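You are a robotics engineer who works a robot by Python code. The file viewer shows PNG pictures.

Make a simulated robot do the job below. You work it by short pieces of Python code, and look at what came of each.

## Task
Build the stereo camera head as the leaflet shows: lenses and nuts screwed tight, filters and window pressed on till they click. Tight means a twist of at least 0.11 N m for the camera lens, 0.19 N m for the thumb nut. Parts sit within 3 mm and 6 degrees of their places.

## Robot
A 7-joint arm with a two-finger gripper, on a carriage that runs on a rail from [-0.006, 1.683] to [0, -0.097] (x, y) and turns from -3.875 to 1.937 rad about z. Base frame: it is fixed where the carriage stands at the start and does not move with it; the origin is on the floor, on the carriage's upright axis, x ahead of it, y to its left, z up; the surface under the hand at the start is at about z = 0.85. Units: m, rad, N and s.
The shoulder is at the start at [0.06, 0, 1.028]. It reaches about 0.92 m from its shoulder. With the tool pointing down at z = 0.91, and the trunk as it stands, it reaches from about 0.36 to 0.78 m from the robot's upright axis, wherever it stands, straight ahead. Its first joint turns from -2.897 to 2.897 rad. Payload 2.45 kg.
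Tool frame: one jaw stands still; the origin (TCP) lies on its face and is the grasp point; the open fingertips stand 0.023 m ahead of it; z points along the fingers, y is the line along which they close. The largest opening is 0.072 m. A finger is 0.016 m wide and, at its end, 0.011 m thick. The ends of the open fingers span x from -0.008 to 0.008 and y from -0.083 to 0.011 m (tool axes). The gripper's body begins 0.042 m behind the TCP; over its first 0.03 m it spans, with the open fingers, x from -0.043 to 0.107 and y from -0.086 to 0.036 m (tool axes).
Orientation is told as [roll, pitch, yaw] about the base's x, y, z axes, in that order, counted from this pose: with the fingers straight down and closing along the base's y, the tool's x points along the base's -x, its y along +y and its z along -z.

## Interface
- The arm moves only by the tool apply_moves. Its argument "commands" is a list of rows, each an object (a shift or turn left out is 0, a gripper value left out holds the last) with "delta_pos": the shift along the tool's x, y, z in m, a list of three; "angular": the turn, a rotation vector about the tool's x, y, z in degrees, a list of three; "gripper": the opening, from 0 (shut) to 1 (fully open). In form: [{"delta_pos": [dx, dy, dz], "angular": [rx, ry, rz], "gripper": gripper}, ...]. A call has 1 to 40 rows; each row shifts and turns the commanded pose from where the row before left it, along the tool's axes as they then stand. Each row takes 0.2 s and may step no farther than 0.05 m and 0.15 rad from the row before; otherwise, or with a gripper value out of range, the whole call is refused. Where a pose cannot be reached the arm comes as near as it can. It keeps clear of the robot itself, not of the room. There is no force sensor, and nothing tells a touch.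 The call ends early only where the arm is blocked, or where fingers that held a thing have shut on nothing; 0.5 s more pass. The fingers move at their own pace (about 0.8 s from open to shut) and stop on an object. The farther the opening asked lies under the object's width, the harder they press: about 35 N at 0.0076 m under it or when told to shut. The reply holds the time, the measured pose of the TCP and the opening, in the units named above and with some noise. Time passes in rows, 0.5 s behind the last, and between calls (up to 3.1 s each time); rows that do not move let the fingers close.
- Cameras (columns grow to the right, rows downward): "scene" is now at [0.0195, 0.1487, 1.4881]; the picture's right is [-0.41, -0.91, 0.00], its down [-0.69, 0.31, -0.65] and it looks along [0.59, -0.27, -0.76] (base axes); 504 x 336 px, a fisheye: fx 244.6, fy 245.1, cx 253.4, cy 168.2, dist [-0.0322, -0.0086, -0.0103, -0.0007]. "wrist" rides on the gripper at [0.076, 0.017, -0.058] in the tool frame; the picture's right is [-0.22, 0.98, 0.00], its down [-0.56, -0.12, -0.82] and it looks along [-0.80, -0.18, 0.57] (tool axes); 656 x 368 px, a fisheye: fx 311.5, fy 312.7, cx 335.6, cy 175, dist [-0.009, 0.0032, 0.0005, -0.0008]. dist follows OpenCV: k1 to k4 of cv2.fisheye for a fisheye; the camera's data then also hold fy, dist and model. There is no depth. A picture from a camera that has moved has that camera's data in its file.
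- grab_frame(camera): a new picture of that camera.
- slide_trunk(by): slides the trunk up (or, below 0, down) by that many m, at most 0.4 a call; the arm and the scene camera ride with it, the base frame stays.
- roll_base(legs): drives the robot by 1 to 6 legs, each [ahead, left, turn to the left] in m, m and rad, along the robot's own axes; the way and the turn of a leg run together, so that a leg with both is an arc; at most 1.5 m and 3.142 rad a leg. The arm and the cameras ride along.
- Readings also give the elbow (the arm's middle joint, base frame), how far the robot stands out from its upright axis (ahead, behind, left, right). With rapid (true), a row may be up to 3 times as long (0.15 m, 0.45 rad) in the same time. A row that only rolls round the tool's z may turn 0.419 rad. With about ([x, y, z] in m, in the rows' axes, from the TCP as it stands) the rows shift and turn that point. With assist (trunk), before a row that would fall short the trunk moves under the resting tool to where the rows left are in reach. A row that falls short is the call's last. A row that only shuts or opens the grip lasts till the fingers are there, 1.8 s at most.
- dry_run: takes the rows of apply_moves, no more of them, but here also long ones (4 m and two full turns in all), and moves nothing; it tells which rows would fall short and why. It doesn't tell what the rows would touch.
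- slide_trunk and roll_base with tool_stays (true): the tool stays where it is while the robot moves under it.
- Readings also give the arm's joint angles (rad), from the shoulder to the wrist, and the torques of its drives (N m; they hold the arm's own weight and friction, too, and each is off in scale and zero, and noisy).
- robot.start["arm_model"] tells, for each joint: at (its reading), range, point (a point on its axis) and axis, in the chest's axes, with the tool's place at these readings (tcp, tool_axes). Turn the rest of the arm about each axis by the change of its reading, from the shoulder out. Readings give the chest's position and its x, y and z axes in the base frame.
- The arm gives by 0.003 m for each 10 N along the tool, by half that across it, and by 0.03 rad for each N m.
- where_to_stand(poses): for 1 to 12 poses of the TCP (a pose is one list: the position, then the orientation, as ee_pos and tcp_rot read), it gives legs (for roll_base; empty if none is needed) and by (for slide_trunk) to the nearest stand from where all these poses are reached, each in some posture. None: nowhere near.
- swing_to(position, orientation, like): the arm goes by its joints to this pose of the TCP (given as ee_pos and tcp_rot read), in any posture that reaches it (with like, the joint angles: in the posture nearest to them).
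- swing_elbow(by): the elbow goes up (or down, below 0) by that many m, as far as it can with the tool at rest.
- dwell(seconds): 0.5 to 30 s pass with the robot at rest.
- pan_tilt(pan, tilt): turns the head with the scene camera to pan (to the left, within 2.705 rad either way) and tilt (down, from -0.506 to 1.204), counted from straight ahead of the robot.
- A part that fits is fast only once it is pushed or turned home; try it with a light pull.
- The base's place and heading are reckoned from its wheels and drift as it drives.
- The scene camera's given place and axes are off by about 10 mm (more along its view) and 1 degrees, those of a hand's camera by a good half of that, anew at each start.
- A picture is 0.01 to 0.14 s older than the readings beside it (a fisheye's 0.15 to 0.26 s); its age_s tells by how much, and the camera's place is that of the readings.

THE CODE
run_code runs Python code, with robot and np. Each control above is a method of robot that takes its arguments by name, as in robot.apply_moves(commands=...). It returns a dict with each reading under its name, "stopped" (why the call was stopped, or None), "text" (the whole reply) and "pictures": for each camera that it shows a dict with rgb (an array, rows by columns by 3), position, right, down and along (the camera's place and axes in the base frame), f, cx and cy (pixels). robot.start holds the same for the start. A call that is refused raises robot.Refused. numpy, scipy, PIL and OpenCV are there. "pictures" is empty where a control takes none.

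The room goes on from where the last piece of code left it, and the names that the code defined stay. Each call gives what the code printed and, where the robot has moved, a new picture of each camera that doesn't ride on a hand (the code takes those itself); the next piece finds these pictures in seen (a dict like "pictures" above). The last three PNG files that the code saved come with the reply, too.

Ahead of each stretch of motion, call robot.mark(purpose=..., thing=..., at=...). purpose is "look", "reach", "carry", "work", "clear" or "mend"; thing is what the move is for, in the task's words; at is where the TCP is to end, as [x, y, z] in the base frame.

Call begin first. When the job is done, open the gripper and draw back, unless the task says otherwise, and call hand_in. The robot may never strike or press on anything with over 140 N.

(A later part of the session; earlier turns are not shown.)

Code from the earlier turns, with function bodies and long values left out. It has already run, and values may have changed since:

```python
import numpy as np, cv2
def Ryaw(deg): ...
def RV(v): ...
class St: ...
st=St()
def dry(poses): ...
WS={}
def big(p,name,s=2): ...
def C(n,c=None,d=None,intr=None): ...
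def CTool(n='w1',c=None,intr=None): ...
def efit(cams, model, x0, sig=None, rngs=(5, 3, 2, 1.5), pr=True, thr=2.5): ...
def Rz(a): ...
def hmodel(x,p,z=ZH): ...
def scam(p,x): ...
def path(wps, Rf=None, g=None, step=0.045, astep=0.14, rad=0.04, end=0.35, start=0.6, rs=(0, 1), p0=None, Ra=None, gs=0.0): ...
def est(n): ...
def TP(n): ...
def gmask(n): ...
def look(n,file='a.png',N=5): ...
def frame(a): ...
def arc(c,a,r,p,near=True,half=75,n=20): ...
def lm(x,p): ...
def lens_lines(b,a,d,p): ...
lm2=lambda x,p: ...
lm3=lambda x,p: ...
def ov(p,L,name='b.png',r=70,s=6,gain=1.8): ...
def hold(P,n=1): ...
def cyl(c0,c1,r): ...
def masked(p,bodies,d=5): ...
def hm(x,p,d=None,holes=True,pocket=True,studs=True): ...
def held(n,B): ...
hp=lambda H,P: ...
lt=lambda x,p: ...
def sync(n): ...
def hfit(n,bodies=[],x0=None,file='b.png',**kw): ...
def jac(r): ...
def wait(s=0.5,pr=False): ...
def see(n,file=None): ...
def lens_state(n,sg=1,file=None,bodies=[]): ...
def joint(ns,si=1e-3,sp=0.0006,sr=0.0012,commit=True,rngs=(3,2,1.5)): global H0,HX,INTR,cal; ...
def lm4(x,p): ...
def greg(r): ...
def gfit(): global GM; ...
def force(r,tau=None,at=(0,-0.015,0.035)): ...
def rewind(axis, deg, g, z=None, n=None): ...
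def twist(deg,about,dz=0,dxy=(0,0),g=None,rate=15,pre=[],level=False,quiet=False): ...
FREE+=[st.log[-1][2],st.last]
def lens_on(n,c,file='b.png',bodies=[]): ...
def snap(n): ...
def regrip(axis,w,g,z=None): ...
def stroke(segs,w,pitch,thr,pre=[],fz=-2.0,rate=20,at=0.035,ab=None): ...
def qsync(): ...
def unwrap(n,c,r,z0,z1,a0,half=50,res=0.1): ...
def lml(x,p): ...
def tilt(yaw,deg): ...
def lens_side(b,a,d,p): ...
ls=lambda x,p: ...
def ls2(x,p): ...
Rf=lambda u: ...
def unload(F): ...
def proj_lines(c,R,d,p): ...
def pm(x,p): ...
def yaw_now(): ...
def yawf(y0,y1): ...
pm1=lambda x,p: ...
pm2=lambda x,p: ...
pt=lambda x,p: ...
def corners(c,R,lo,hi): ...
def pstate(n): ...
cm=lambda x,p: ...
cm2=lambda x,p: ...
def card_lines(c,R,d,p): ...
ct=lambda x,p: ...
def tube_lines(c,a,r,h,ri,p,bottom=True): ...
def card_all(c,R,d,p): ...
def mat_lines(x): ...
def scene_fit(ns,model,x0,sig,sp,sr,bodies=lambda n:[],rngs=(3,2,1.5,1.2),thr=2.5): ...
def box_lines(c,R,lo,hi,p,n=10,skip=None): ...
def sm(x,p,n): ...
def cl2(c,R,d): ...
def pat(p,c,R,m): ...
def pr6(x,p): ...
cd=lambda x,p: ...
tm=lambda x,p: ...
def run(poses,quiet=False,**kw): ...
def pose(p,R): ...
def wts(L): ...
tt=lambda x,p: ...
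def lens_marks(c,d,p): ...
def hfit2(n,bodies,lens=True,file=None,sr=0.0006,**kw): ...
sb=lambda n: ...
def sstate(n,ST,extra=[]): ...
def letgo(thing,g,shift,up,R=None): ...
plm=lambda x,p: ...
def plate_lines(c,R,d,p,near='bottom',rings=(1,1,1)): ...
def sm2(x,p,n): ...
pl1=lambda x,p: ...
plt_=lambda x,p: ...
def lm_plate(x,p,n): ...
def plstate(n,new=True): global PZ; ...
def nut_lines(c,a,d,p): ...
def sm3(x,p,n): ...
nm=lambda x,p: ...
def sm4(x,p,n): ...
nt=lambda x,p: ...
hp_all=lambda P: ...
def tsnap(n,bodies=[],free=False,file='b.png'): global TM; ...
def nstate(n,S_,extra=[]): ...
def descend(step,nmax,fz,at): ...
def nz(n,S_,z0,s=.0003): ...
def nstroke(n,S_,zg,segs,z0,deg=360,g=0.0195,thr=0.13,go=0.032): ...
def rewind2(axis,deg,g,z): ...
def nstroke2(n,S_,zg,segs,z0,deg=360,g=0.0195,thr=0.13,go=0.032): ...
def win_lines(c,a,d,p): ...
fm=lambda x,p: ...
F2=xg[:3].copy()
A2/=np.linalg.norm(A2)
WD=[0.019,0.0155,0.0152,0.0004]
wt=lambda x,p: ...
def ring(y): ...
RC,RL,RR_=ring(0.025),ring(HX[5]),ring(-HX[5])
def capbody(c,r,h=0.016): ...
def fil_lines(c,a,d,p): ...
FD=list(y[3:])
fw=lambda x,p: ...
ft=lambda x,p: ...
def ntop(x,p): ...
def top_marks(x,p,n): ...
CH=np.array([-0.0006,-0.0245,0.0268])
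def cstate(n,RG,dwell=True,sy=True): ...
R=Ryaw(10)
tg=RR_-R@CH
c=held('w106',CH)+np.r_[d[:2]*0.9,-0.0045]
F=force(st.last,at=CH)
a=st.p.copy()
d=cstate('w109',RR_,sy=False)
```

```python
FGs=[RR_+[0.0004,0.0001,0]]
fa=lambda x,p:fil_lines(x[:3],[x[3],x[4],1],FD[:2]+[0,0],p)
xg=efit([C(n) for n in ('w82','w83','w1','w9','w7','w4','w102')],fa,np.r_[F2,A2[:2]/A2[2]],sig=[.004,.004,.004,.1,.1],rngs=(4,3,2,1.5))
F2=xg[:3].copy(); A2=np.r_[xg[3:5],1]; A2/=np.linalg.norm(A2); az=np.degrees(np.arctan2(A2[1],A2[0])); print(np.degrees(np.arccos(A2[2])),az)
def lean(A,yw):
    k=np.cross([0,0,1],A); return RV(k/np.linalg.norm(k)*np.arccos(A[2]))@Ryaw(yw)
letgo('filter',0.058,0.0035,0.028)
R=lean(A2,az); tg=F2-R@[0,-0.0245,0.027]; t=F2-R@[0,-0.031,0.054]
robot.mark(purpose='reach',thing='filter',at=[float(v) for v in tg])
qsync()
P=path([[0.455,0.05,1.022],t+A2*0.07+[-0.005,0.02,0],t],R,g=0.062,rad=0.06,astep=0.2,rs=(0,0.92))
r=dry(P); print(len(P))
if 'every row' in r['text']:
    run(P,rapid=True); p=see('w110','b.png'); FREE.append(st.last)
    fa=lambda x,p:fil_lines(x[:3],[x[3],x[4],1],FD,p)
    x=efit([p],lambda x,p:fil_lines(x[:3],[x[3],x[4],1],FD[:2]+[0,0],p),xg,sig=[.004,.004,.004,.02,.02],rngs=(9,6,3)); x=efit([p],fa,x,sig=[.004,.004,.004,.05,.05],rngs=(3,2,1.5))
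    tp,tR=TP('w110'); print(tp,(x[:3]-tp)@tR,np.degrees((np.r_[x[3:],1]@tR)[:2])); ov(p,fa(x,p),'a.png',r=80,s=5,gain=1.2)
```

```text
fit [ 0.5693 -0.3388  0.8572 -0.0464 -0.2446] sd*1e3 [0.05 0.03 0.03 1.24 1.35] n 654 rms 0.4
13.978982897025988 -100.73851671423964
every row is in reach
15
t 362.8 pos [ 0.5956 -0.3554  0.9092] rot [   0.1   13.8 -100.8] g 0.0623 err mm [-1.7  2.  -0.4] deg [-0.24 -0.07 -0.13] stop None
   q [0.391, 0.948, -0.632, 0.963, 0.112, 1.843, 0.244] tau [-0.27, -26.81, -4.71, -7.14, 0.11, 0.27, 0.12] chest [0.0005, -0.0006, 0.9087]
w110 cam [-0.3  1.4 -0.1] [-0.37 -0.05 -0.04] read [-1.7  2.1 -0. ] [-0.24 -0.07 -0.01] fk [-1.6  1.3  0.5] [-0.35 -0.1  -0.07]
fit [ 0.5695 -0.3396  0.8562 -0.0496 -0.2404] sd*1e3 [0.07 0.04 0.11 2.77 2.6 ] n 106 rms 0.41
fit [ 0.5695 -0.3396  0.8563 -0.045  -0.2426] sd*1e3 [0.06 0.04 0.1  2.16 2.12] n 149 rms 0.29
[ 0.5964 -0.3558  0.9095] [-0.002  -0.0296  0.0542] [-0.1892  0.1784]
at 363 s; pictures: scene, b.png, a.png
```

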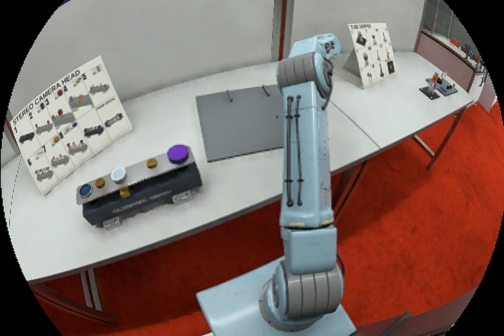

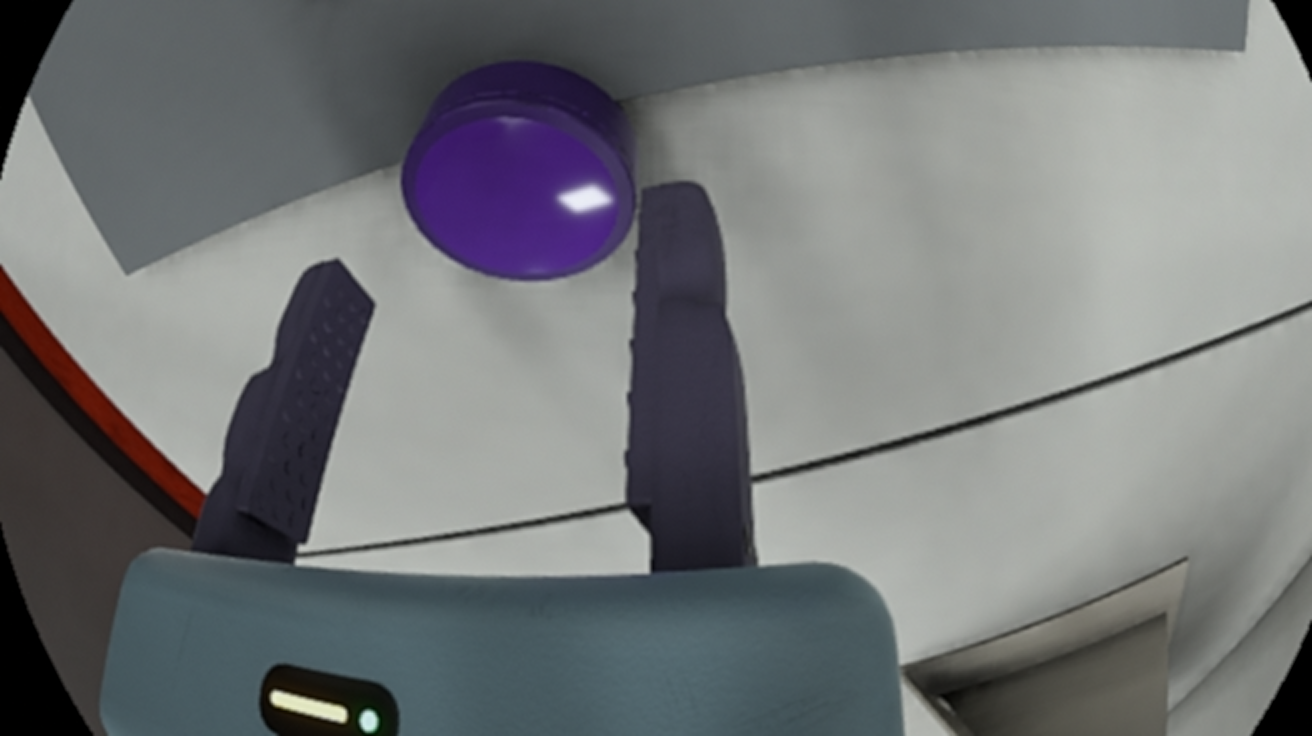

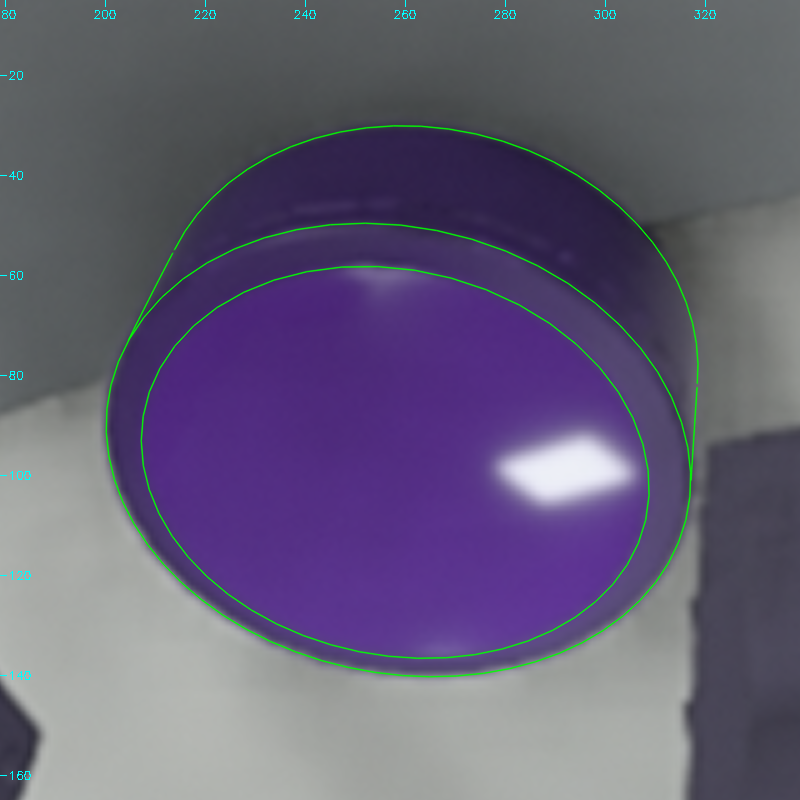

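```python
xg=x.copy(); F2=x[:3].copy(); sync('w110')
t1=F2-R@[-0.0004,-0.0293,0.0272]
run([(t1+A2*0.016,R,None),(t1+A2*0.005,R,None),(t1,R,None)])
p=see('w111','b.png'); x=efit([p],lambda x,p:fil_lines(x[:3],[x[3],x[4],1],FD[:2]+[0,0],p),xg,sig=[.004,.004,.004,.02,.02],rngs=(9,6,3)); x=efit([p],fa,x,sig=[.004,.004,.004,.05,.05],rngs=(3,2,1.5))
tp,tR=TP('w111'); print(tp,(x[:3]-tp)@tR,np.degrees((np.r_[x[3:],1]@tR)[:2])); ov(p,fa(x,p),'a.png',r=90,s=4,gain=1.2); print(force(st.last,st.tau))
```

```text
t 364.2 pos [ 0.5973 -0.3533  0.8844] rot [  -0.2   14.3 -100.8] g 0.0623 err mm [ 0.2 -2.2  1.6] deg [ 0.32  0.16 -0.05] stop None
   q [0.368, 0.976, -0.66, 1.007, 0.173, 1.799, 0.232] tau [0.12, -27.15, -4.49, -7.19, 0.06, 0.31, 0.05] chest [0.0005, -0.0006, 0.909]
w111 cam [-2.1 -2.1  1.8] [ 0.28  0.09 -0.04] read [-0.  -2.4  1.9] [ 0.32  0.16 -0.05] fk [-0.3 -0.8  3.2] [0.33 0.05 0.06]
fit [ 0.5683 -0.3409  0.8561 -0.0458 -0.2389] sd*1e3 [0.05 0.04 0.07 2.09 1.91] n 103 rms 0.34
fit [ 0.5682 -0.3409  0.8561 -0.0401 -0.2447] sd*1e3 [0.05 0.04 0.06 1.63 1.6 ] n 148 rms 0.26
[ 0.5958 -0.3533  0.8847] [-0.0002 -0.0294  0.0295] [0.3368 0.1919]
[-0.36 -0.1   0.39 -0.04]
at 365 s; pictures: scene, b.png, a.png
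```

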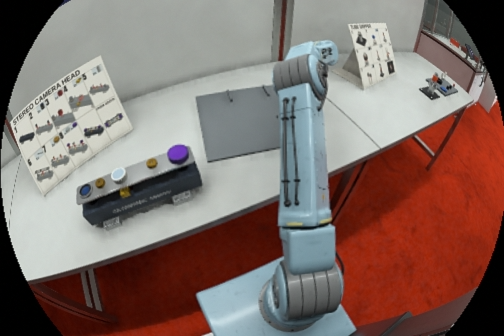

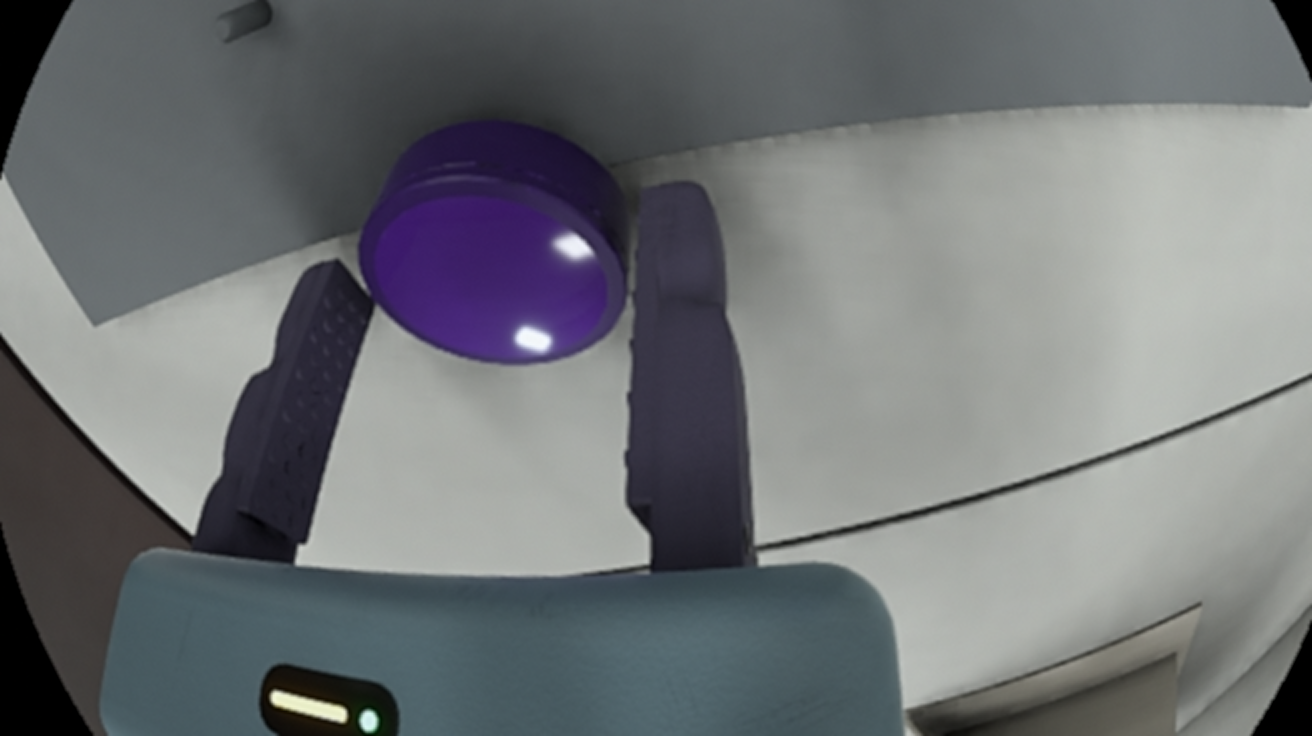

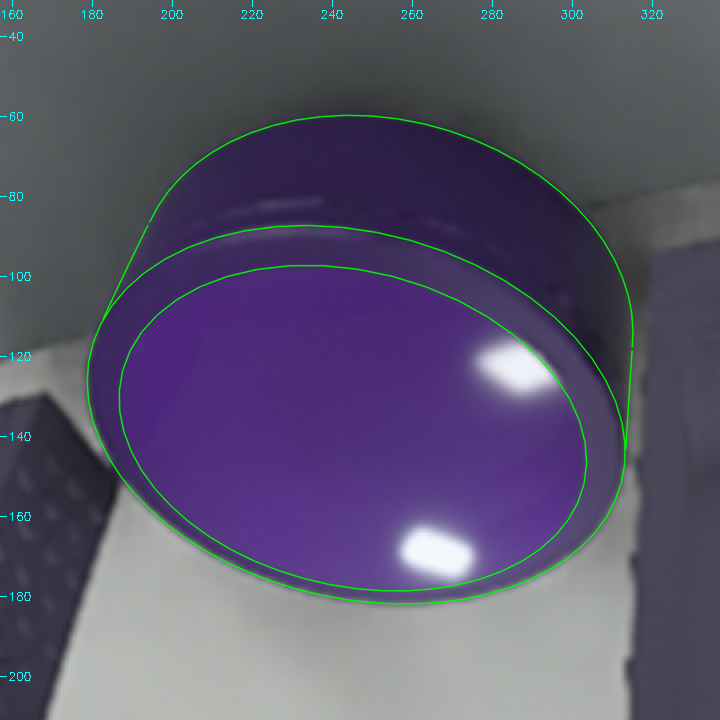

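```python
sync('w111'); R=st.R.copy(); t=st.p+R@[0,-0.0043,0.0022]
run([(t,R,0.057),(t,R,0.0)])
p=see('w112','b.png'); tp,tR=TP('w112'); pc=CTool('w112')
Z=efit([pc],lambda x,p:fil_lines(x[:3],[x[3],x[4],-1],FD[:2]+[0,0],p),np.r_[0,-0.0245,0.027,0,0],sig=[.003,.003,.003,.01,.01],rngs=(7,4,3))
Z2=efit([pc],ft,Z,sig=[.003,.003,.003,.05,.05],rngs=(3,2,1.5)); print(np.degrees(Z2[3:])); ov(pc,ft(Z2,pc),'a.png',r=90,s=4,gain=1.2)
print(force(st.last,st.tau))
```

```text
t 365.8 pos [ 0.5919 -0.3519  0.8835] rot [  -0.1   14.3 -100.8] g 0.0484 err mm [0.2 0.1 1. ] deg [ 0.01 -0.06 -0.03] stop None
   q [0.363, 0.963, -0.661, 1.04, 0.18, 1.777, 0.229] tau [-0.23, -26.64, -4.32, -7.27, 0.1, 0.32, 0.06] chest [0.0005, -0.0006, 0.909]
w112 cam [-1.  -1.3  0.7] [ 0.01 -0.11 -0.05] read [0.2 0.1 1. ] [ 0.01 -0.06 -0.03] fk [0.4 0.9 1.5] [ 0.08 -0.11 -0.02]
fit [ 0.0006 -0.0245  0.0278  0.0089  0.0012] sd*1e3 [0.07 0.07 0.08 1.75 2.57] n 77 rms 0.28
fit [ 0.0007 -0.0246  0.0277  0.0057  0.0047] sd*1e3 [0.07 0.06 0.07 1.53 2.01] n 113 rms 0.28
[0.3259 0.272 ]
[-0.14  0.09 -0.07 -0.06]
at 366 s; pictures: scene, b.png, a.png
```

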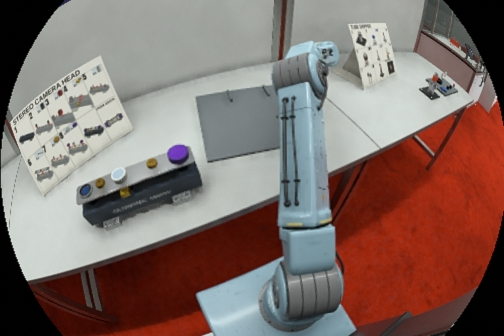

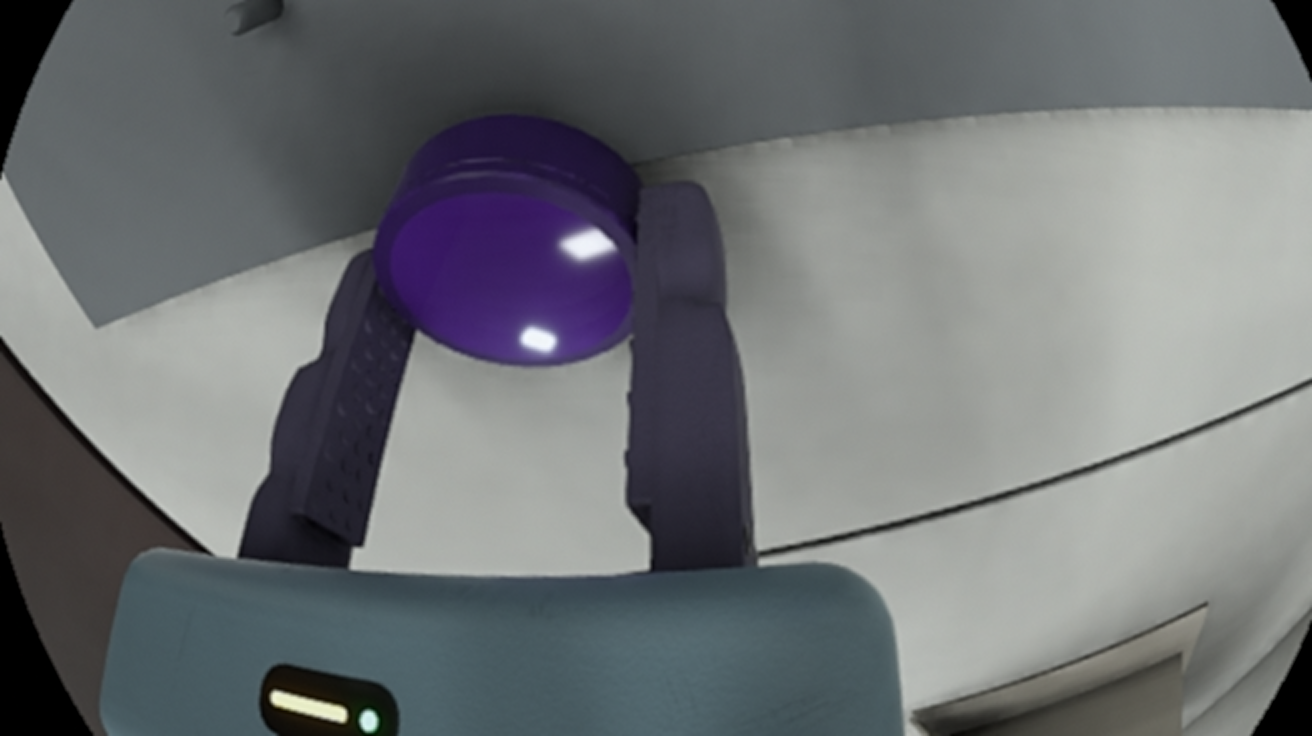

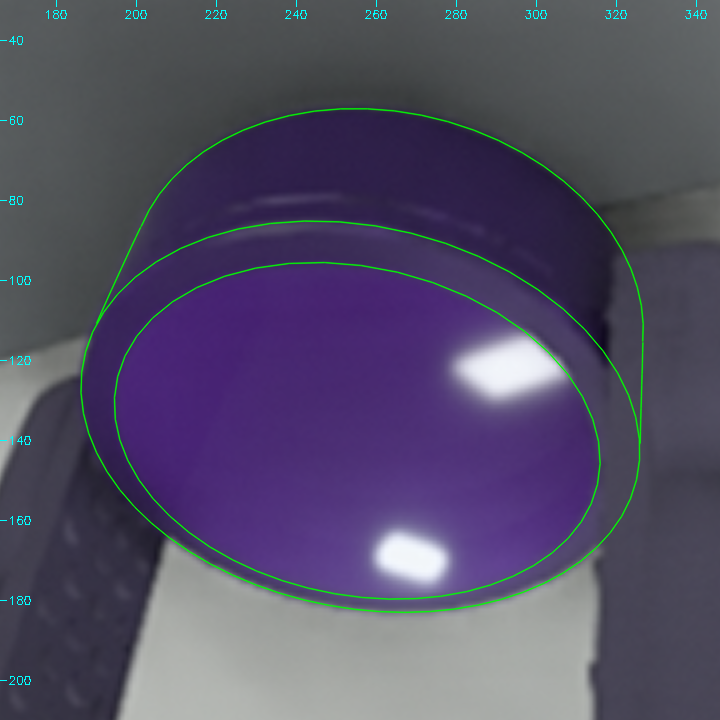

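```python
CH=Z2[:3].copy(); CB=capbody(CH,0.025); sync('w112')
R=Ryaw(-80); tg=RL-R@CH; t=tg+[0,0,0.0175]
robot.mark(purpose='carry',thing='filter',at=[float(v) for v in tg])
a=st.p.copy()
P=path([a+[-0.003,0.0,0.07],[0.52,0.03,1.03],t+[0,0,0.032],t],R,rad=0.05,rs=(0.04,0.8),step=0.048)
r=dry(P); print(len(P))
if 'every row' in r['text']:
    run(P); d=cstate('w113',RL); FREE.append(st.last)
```

```text
every row is in reach
19
t 370.6 pos [0.455  0.3769 0.9976] rot [ -0.3   0.1 -79.9] g 0.0484 err mm [ 1.1  0.2 -3. ] deg [0.01 0.29 0.07] stop None
   q [-1.168, 0.567, -0.66, 1.401, -0.101, 1.539, 1.435] tau [0.31, -20.26, -3.97, -8.2, -0.04, 0.25, 0.05] chest [0.0005, -0.0007, 0.9088]
w113 cam [ 1.4  0.3 -4.4] [-0.01  0.29  0.03] read [ 1.1  0.5 -3.2] [0.01 0.29 0.07] fk [ 1.1 -0.2 -2. ] [-0.02  0.1  -0.11]
   w113 [-0.56 -0.39  0.46] [ 0.04 -0.   -0.01] med 0.2 103 [ 0.2483 -0.1015  0.2376  1.6281]
ring-cap [ -0.62  -0.01 -14.17] by fit [ -0.65  -0.2  -14.32] in hand [ 0.2  0.1 -0.1] [-0.   0.3] world tilt [0.6 0. ] F [-0.44 -0.58  0.37  0.  ]
at 371 s; pictures: scene, b.png, a.png
```

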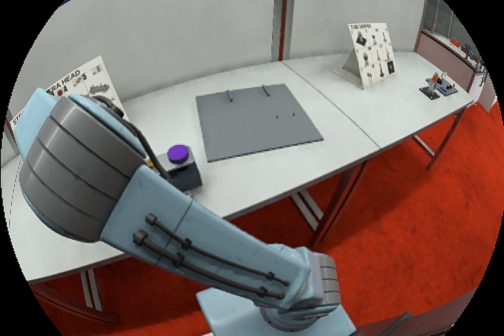

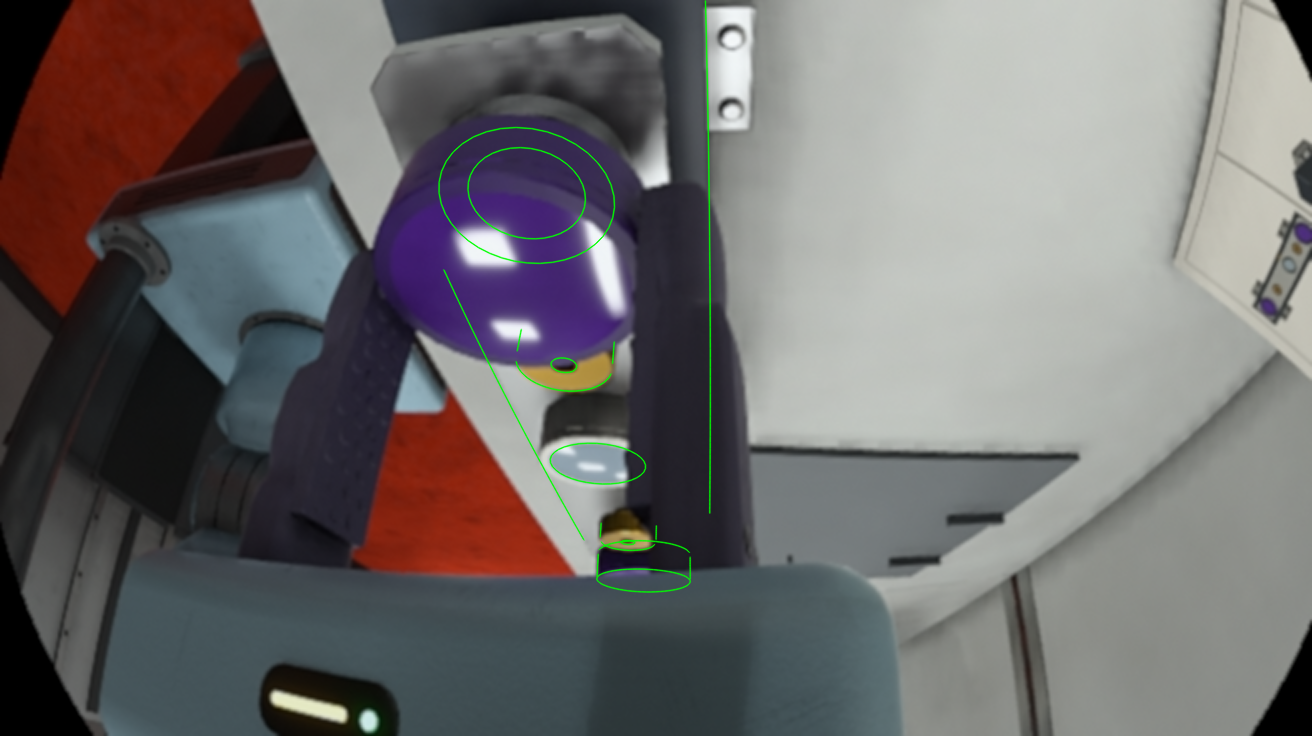

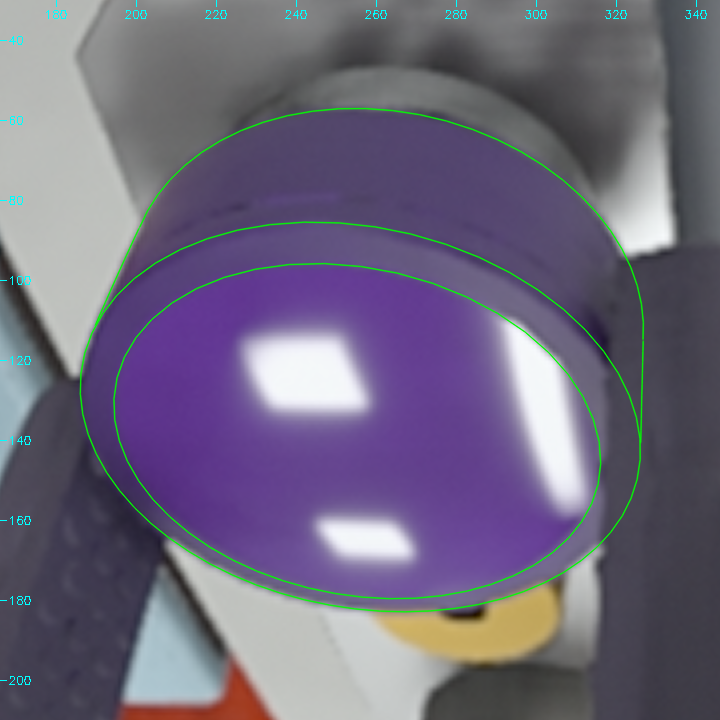

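```python
COVER='rlCRL'
c=held('w113',CH)+np.r_[d[:2]*0.9,d[2]+0.0048]
run([(c-R@CH+[0,0,0.004],R,None),(c-R@CH,R,None)],quiet=True); F=force(st.last,at=CH); print(F)
if F[2]>-3: descend(0.005,1,-3.0,CH)
d=cstate('w114',RL,sy=False); print(st.p,TP('w114')[0])
```

```text
[ 0.57  0.71 -1.08 -0.01]
[0.4538, 0.377, 0.9843] 1.4 [-1.19  1.95 -2.61 -0.04]
w114 cam [ 0.4 -0.3  0.1] [-0.2  -0.15  0.09] read [0.1 0.4 1.3] [-0.26 -0.16  0.13] fk [-0.8  0.6  2.3] [-0.21 -0.09  0.01]
   w114 [-0.73 -0.08  0.84] [ 0.02 -0.01 -0.03] med 0.3 123 [ 0.1696 -0.102   0.2537  1.565 ]
ring-cap [ 0.37  0.32 -1.13] by fit [ 0.33  0.22 -1.33] in hand [ 0.1  0.1 -0.2] [0.6 0.4] world tilt [0.1 0.8] F [-0.62  2.21 -2.44 -0.02]
[0.4539 0.3766 0.9829] [0.4534 0.3765 0.9843]
at 373 s; pictures: scene, b.png, a.png
```

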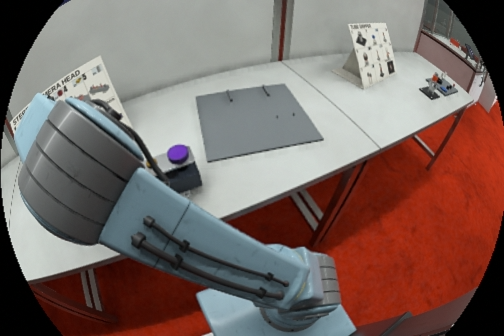

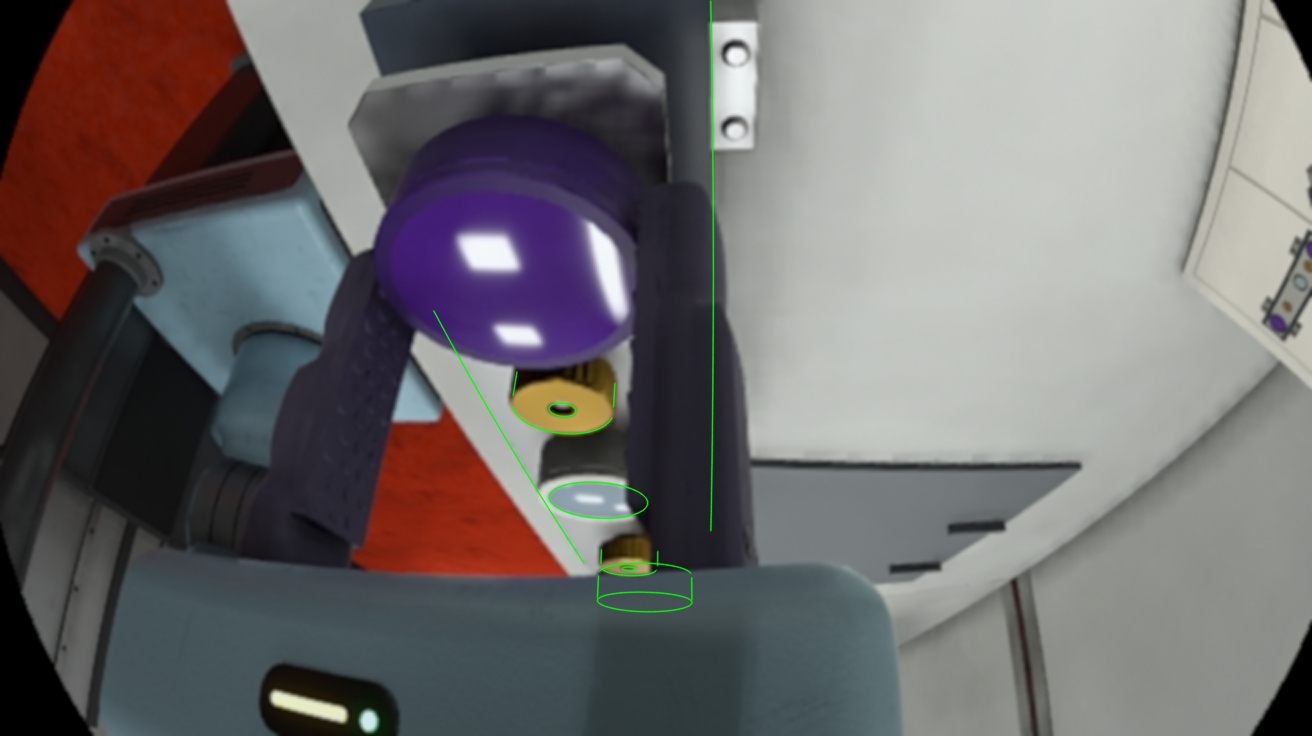

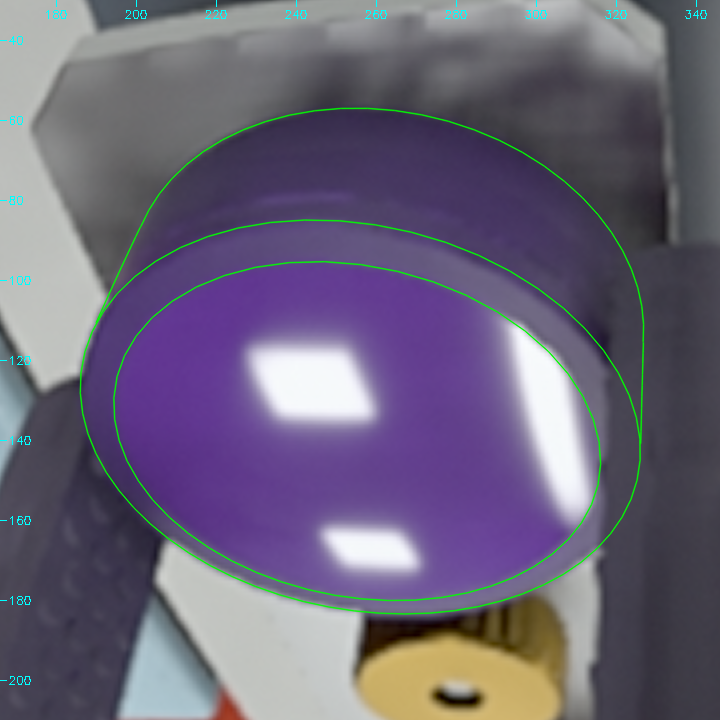

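```python
robot.mark(purpose='work',thing='filter',at=[float(v) for v in tg])
a=st.p.copy(); run([(a+[0.0001,-0.0003,-0.005],R,None),(a+[0.0001,-0.0003,-0.0102],R,None)],quiet=True)
d=cstate('w115',RL,sy=False); print(st.p,TP('w115')[0])
```

```text
w115 cam [ 0.6 -0.6 10.3] [-0.08  0.17 -0.04] read [-0.6 -0.3 10.7] [ 0.01 -0.06  0.02] fk [-2.1  0.9  8.9] [-0.04  0.12 -0.02]
   w115 [-0.45 -0.09 -0.38] [ 0.05 -0.01  0.  ] med 0.3 119 [ 0.1857 -0.1019  0.2517  1.4292]
ring-cap [0.27 0.93 0.28] by fit [0.21 0.75 0.02] in hand [ 0.2  0.1 -0.3] [0.1 0.2] world tilt [0.3 0.2] F [ -2.55  -0.88 -20.74   0.  ]
[0.454  0.3763 0.9727] [0.4536 0.3758 0.9828]
at 374 s; pictures: scene, b.png, a.png
```

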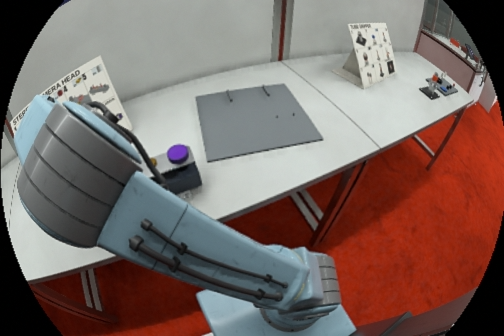

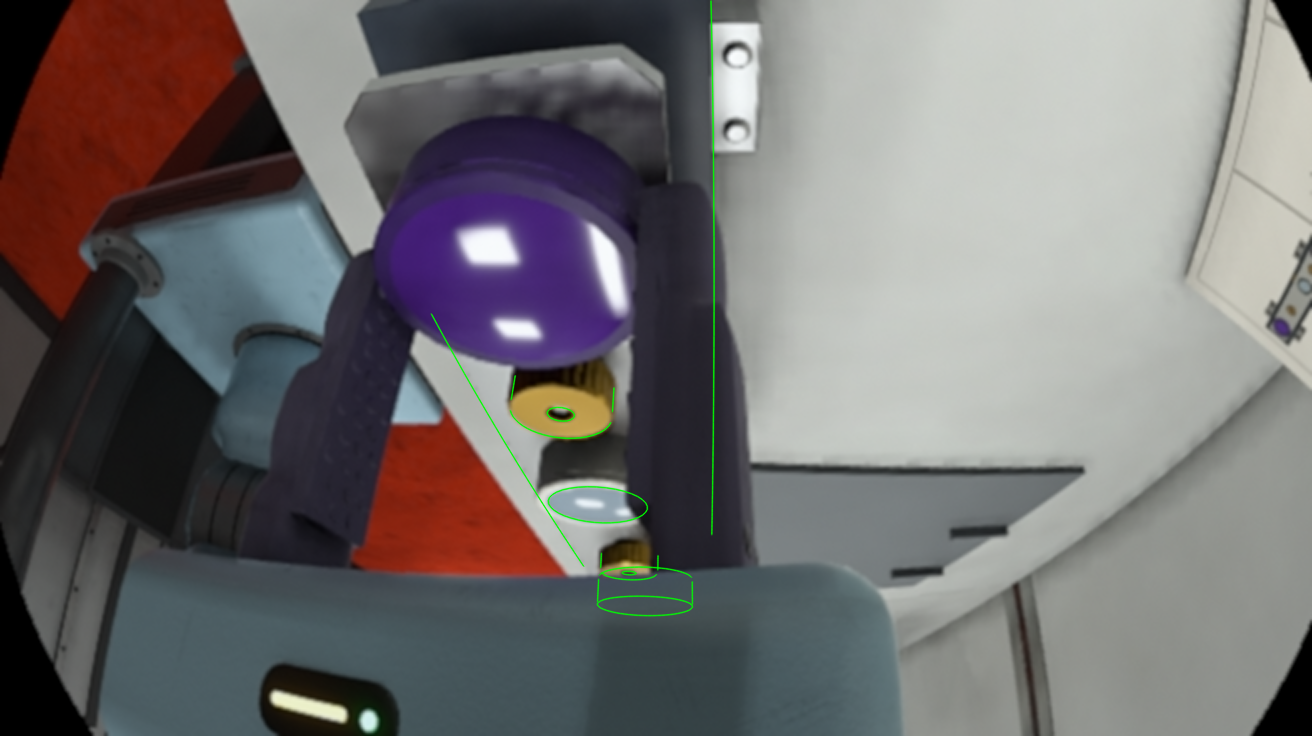

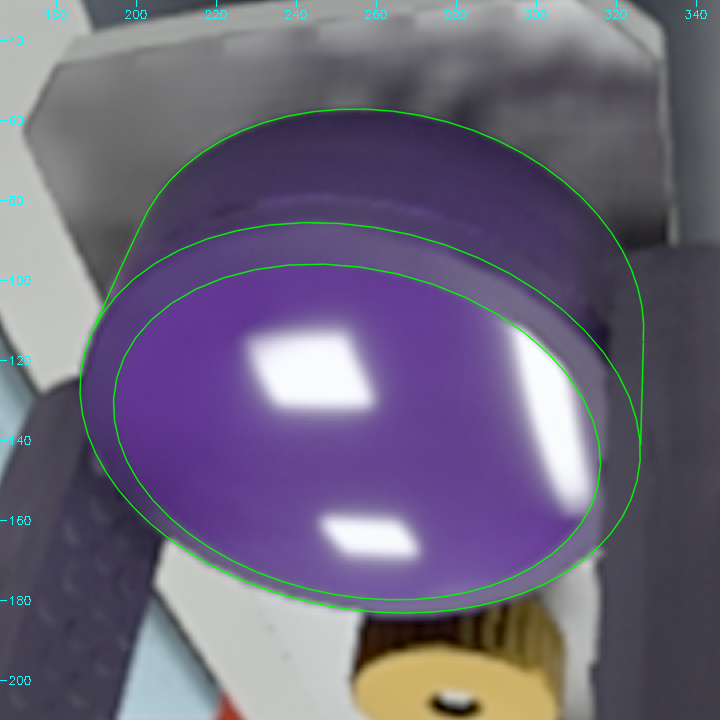

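```python
run([(st.p+[0,0,0.0114],R,None)],quiet=True); d=cstate('w116',RL,sy=False); print(st.p,TP('w116')[0])
```

```text
w116 cam [-0.  -0.4 -1. ] [-0.29 -0.09  0.  ] read [-0.9 -0.2 -0.7] [-0.26 -0.16 -0.04] fk [-1.   1.2 -0.7] [-0.22 -0.25  0.05]
   w116 [-0.22 -0.07 -0.22] [ 0.03 -0.01  0.01] med 0.3 124 [ 0.1983 -0.1019  0.2492  1.5481]
ring-cap [0.42 0.88 0.15] by fit [ 0.13  0.65 -0.03] in hand [ 0.2  0.3 -0.2] [-0.1  0.2] world tilt [0.1 0.2] F [ 0.05  2.69  4.28 -0.06]
[0.454  0.3763 0.9841] [0.4534 0.376  0.983 ]
at 375 s; pictures: scene, b.png, a.png
```

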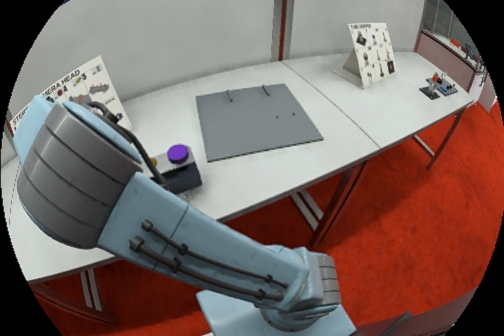

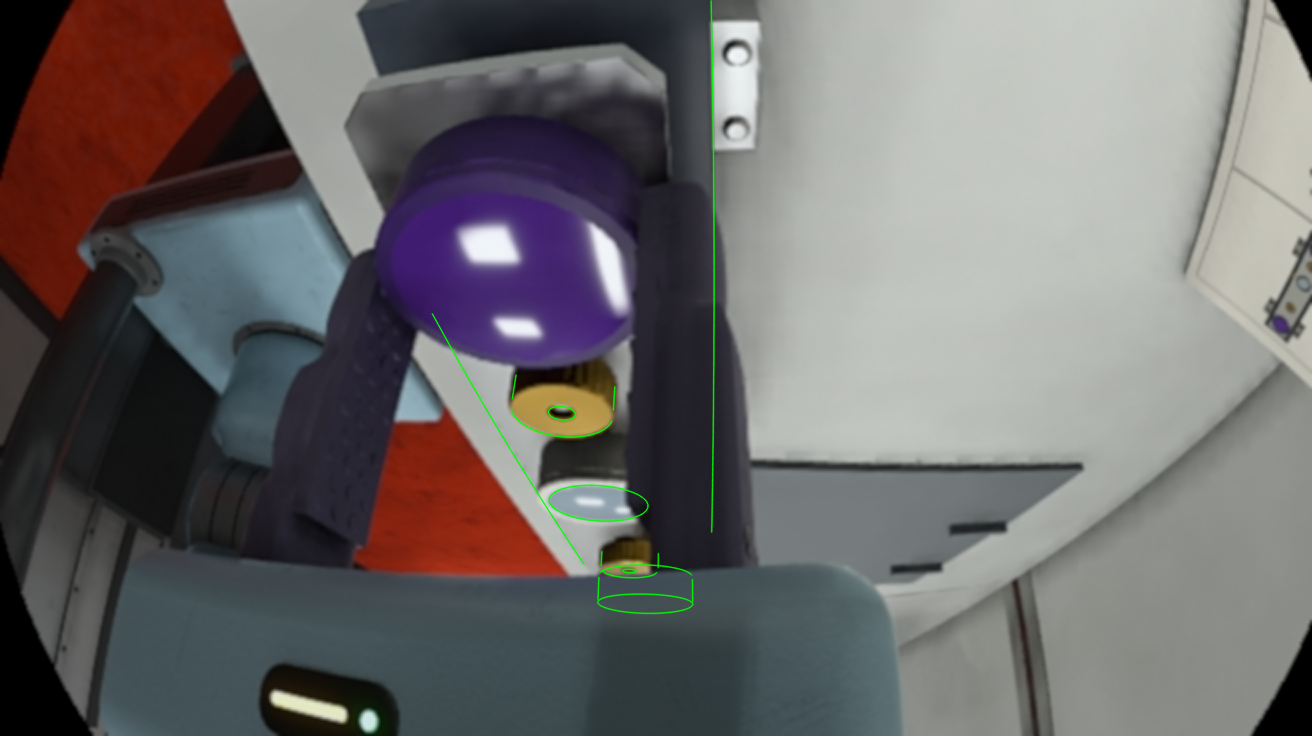

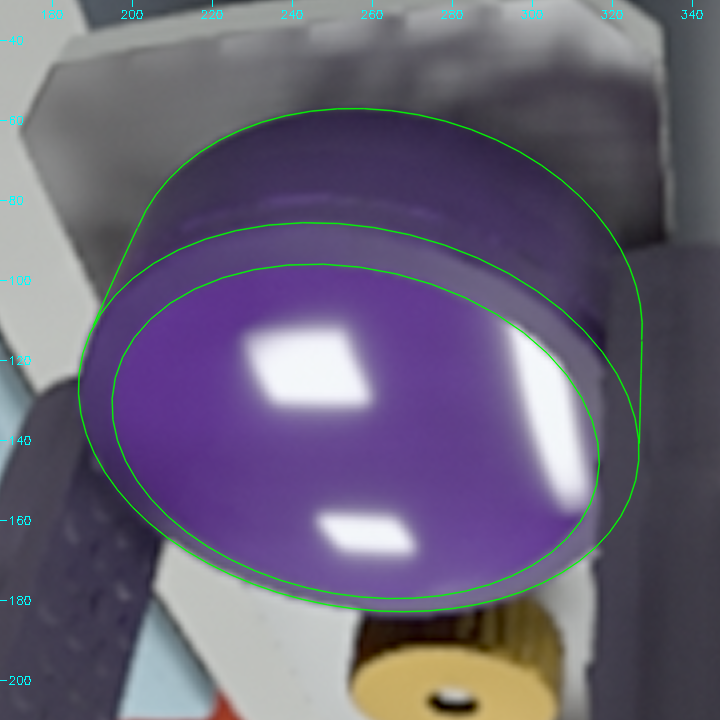

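```python
R=st.R; a=st.p.copy(); s=R@[0,0.006,0]; e=a+[0.035,0.04,0.125]
robot.mark(purpose='clear',thing='filter',at=[float(v) for v in e])
P=[(a,R,0.072),(a+s+[0,0,0.003],R,None)]+path([a+s+[0,0,0.06],e],R,p0=a+s+[0,0,0.003],rad=0.03,start=0.35)
r=dry(P)
if 'every row' in r['text']:
    run(P); n='w117'; p=see(n); FGs=[RR_+[0.0004,0.0001,0],RL]; tsnap(n,[]); big(WS[n],'a.png'); p=C(n)
    for nm_,c in (('FL',RL),('FR',RR_)):
        x=efit([p],lambda x,p:fil_lines(x[:3],[x[3],x[4],1],FD[:2]+[0,0],p),np.r_[c,0,0],sig=[.0005,.0005,.003,.1,.1],rngs=(3,2,1.5),pr=False); print(nm_,((x[:3]-c)*1000).round(1),np.degrees(x[3:]).round(1))
    x=efit([p],lambda x,p:win_lines(x[:3],[x[3],x[4],1],WD,p),np.r_[RC,0,0],sig=[.0005,.0005,.003,.1,.1],rngs=(3,2,1.5),pr=False); print('W',((x[:3]-RC)*1000).round(1),np.degrees(x[3:]).round(1))
```

```text
every row is in reach
t 377.2 pos [0.4863 0.4151 1.1099] rot [  0.2  -0.2 -80.1] g 0.0721 err mm [-2.7 -1.2  0.8] deg [-0.13 -0.26 -0.1 ] stop None
   q [-1.002, 0.714, -0.625, 0.745, -0.382, 2.204, 1.203] tau [-0.42, -23.49, -2.98, -7.51, 0.14, 0.08, 0.01] chest [0.0007, -0.0007, 0.9081]
w117 cam [-1.1 -1.9  2.4] [-0.15 -0.17  0.06] read [-2.9 -1.   0.7] [ 0.   -0.35  0.07] fk [-2.7 -0.7  1.2] [-0.11 -0.21  0.06]
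   w117 [-0.09  1.38  0.73] [ 0.11  0.04 -0.01] med 0.2 392 [ 0.8874 -0.0977  0.162   1.9036]
FL [-0.  -0.  -0.1] [-0.3 -0.5]
FR [ 0.  -0.2  0.1] [ 0.4 -0.5]
W [-0.1 -0.6 -0.5] [-0.4  0.1]
at 378 s; pictures: scene, b.png, a.png
```

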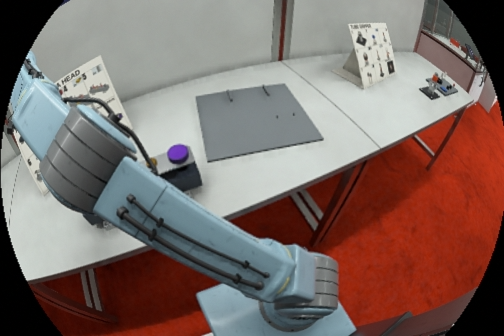

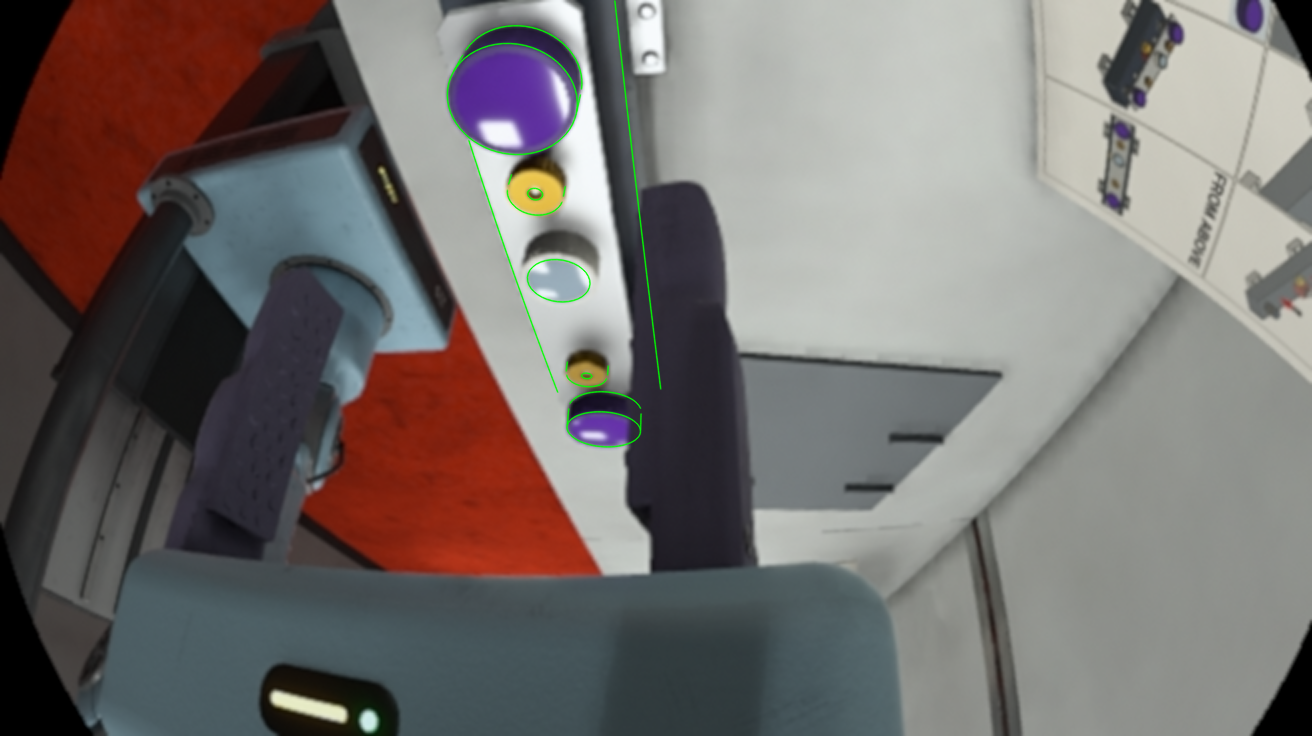

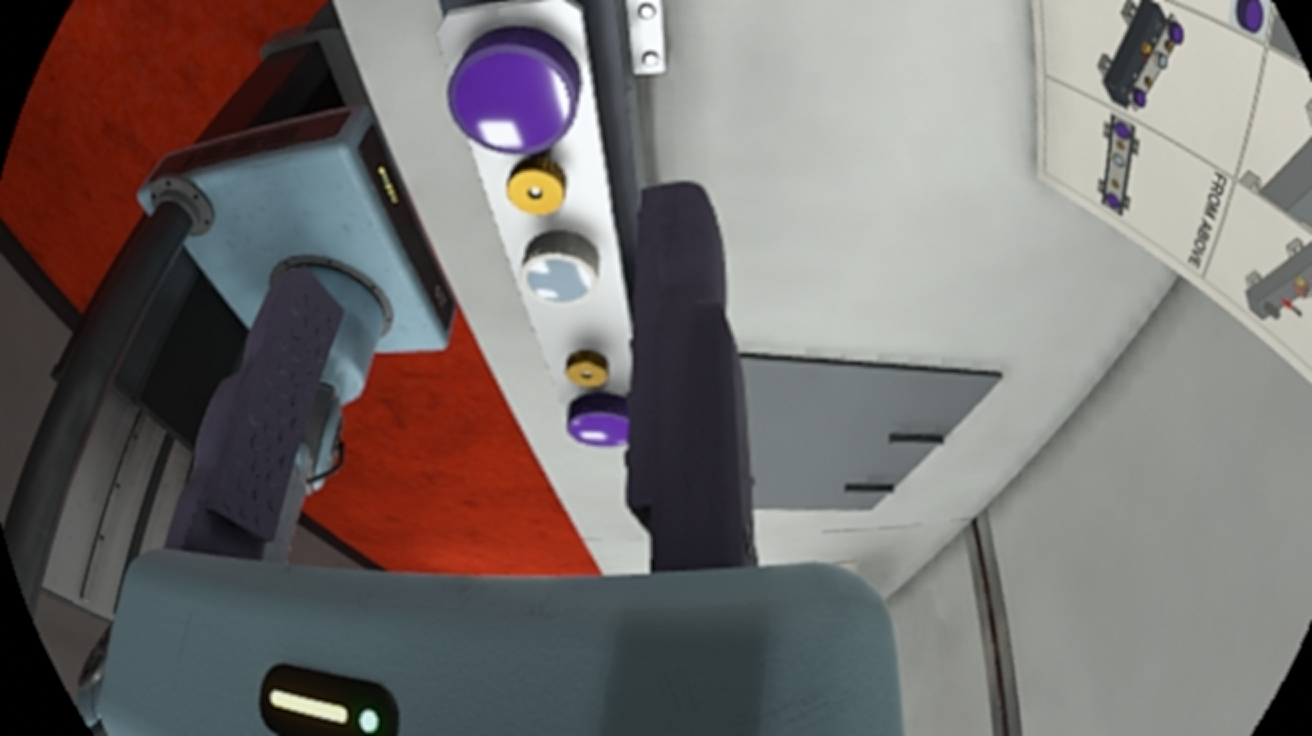

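Request:
hand_in()

```text
Handed in.
```

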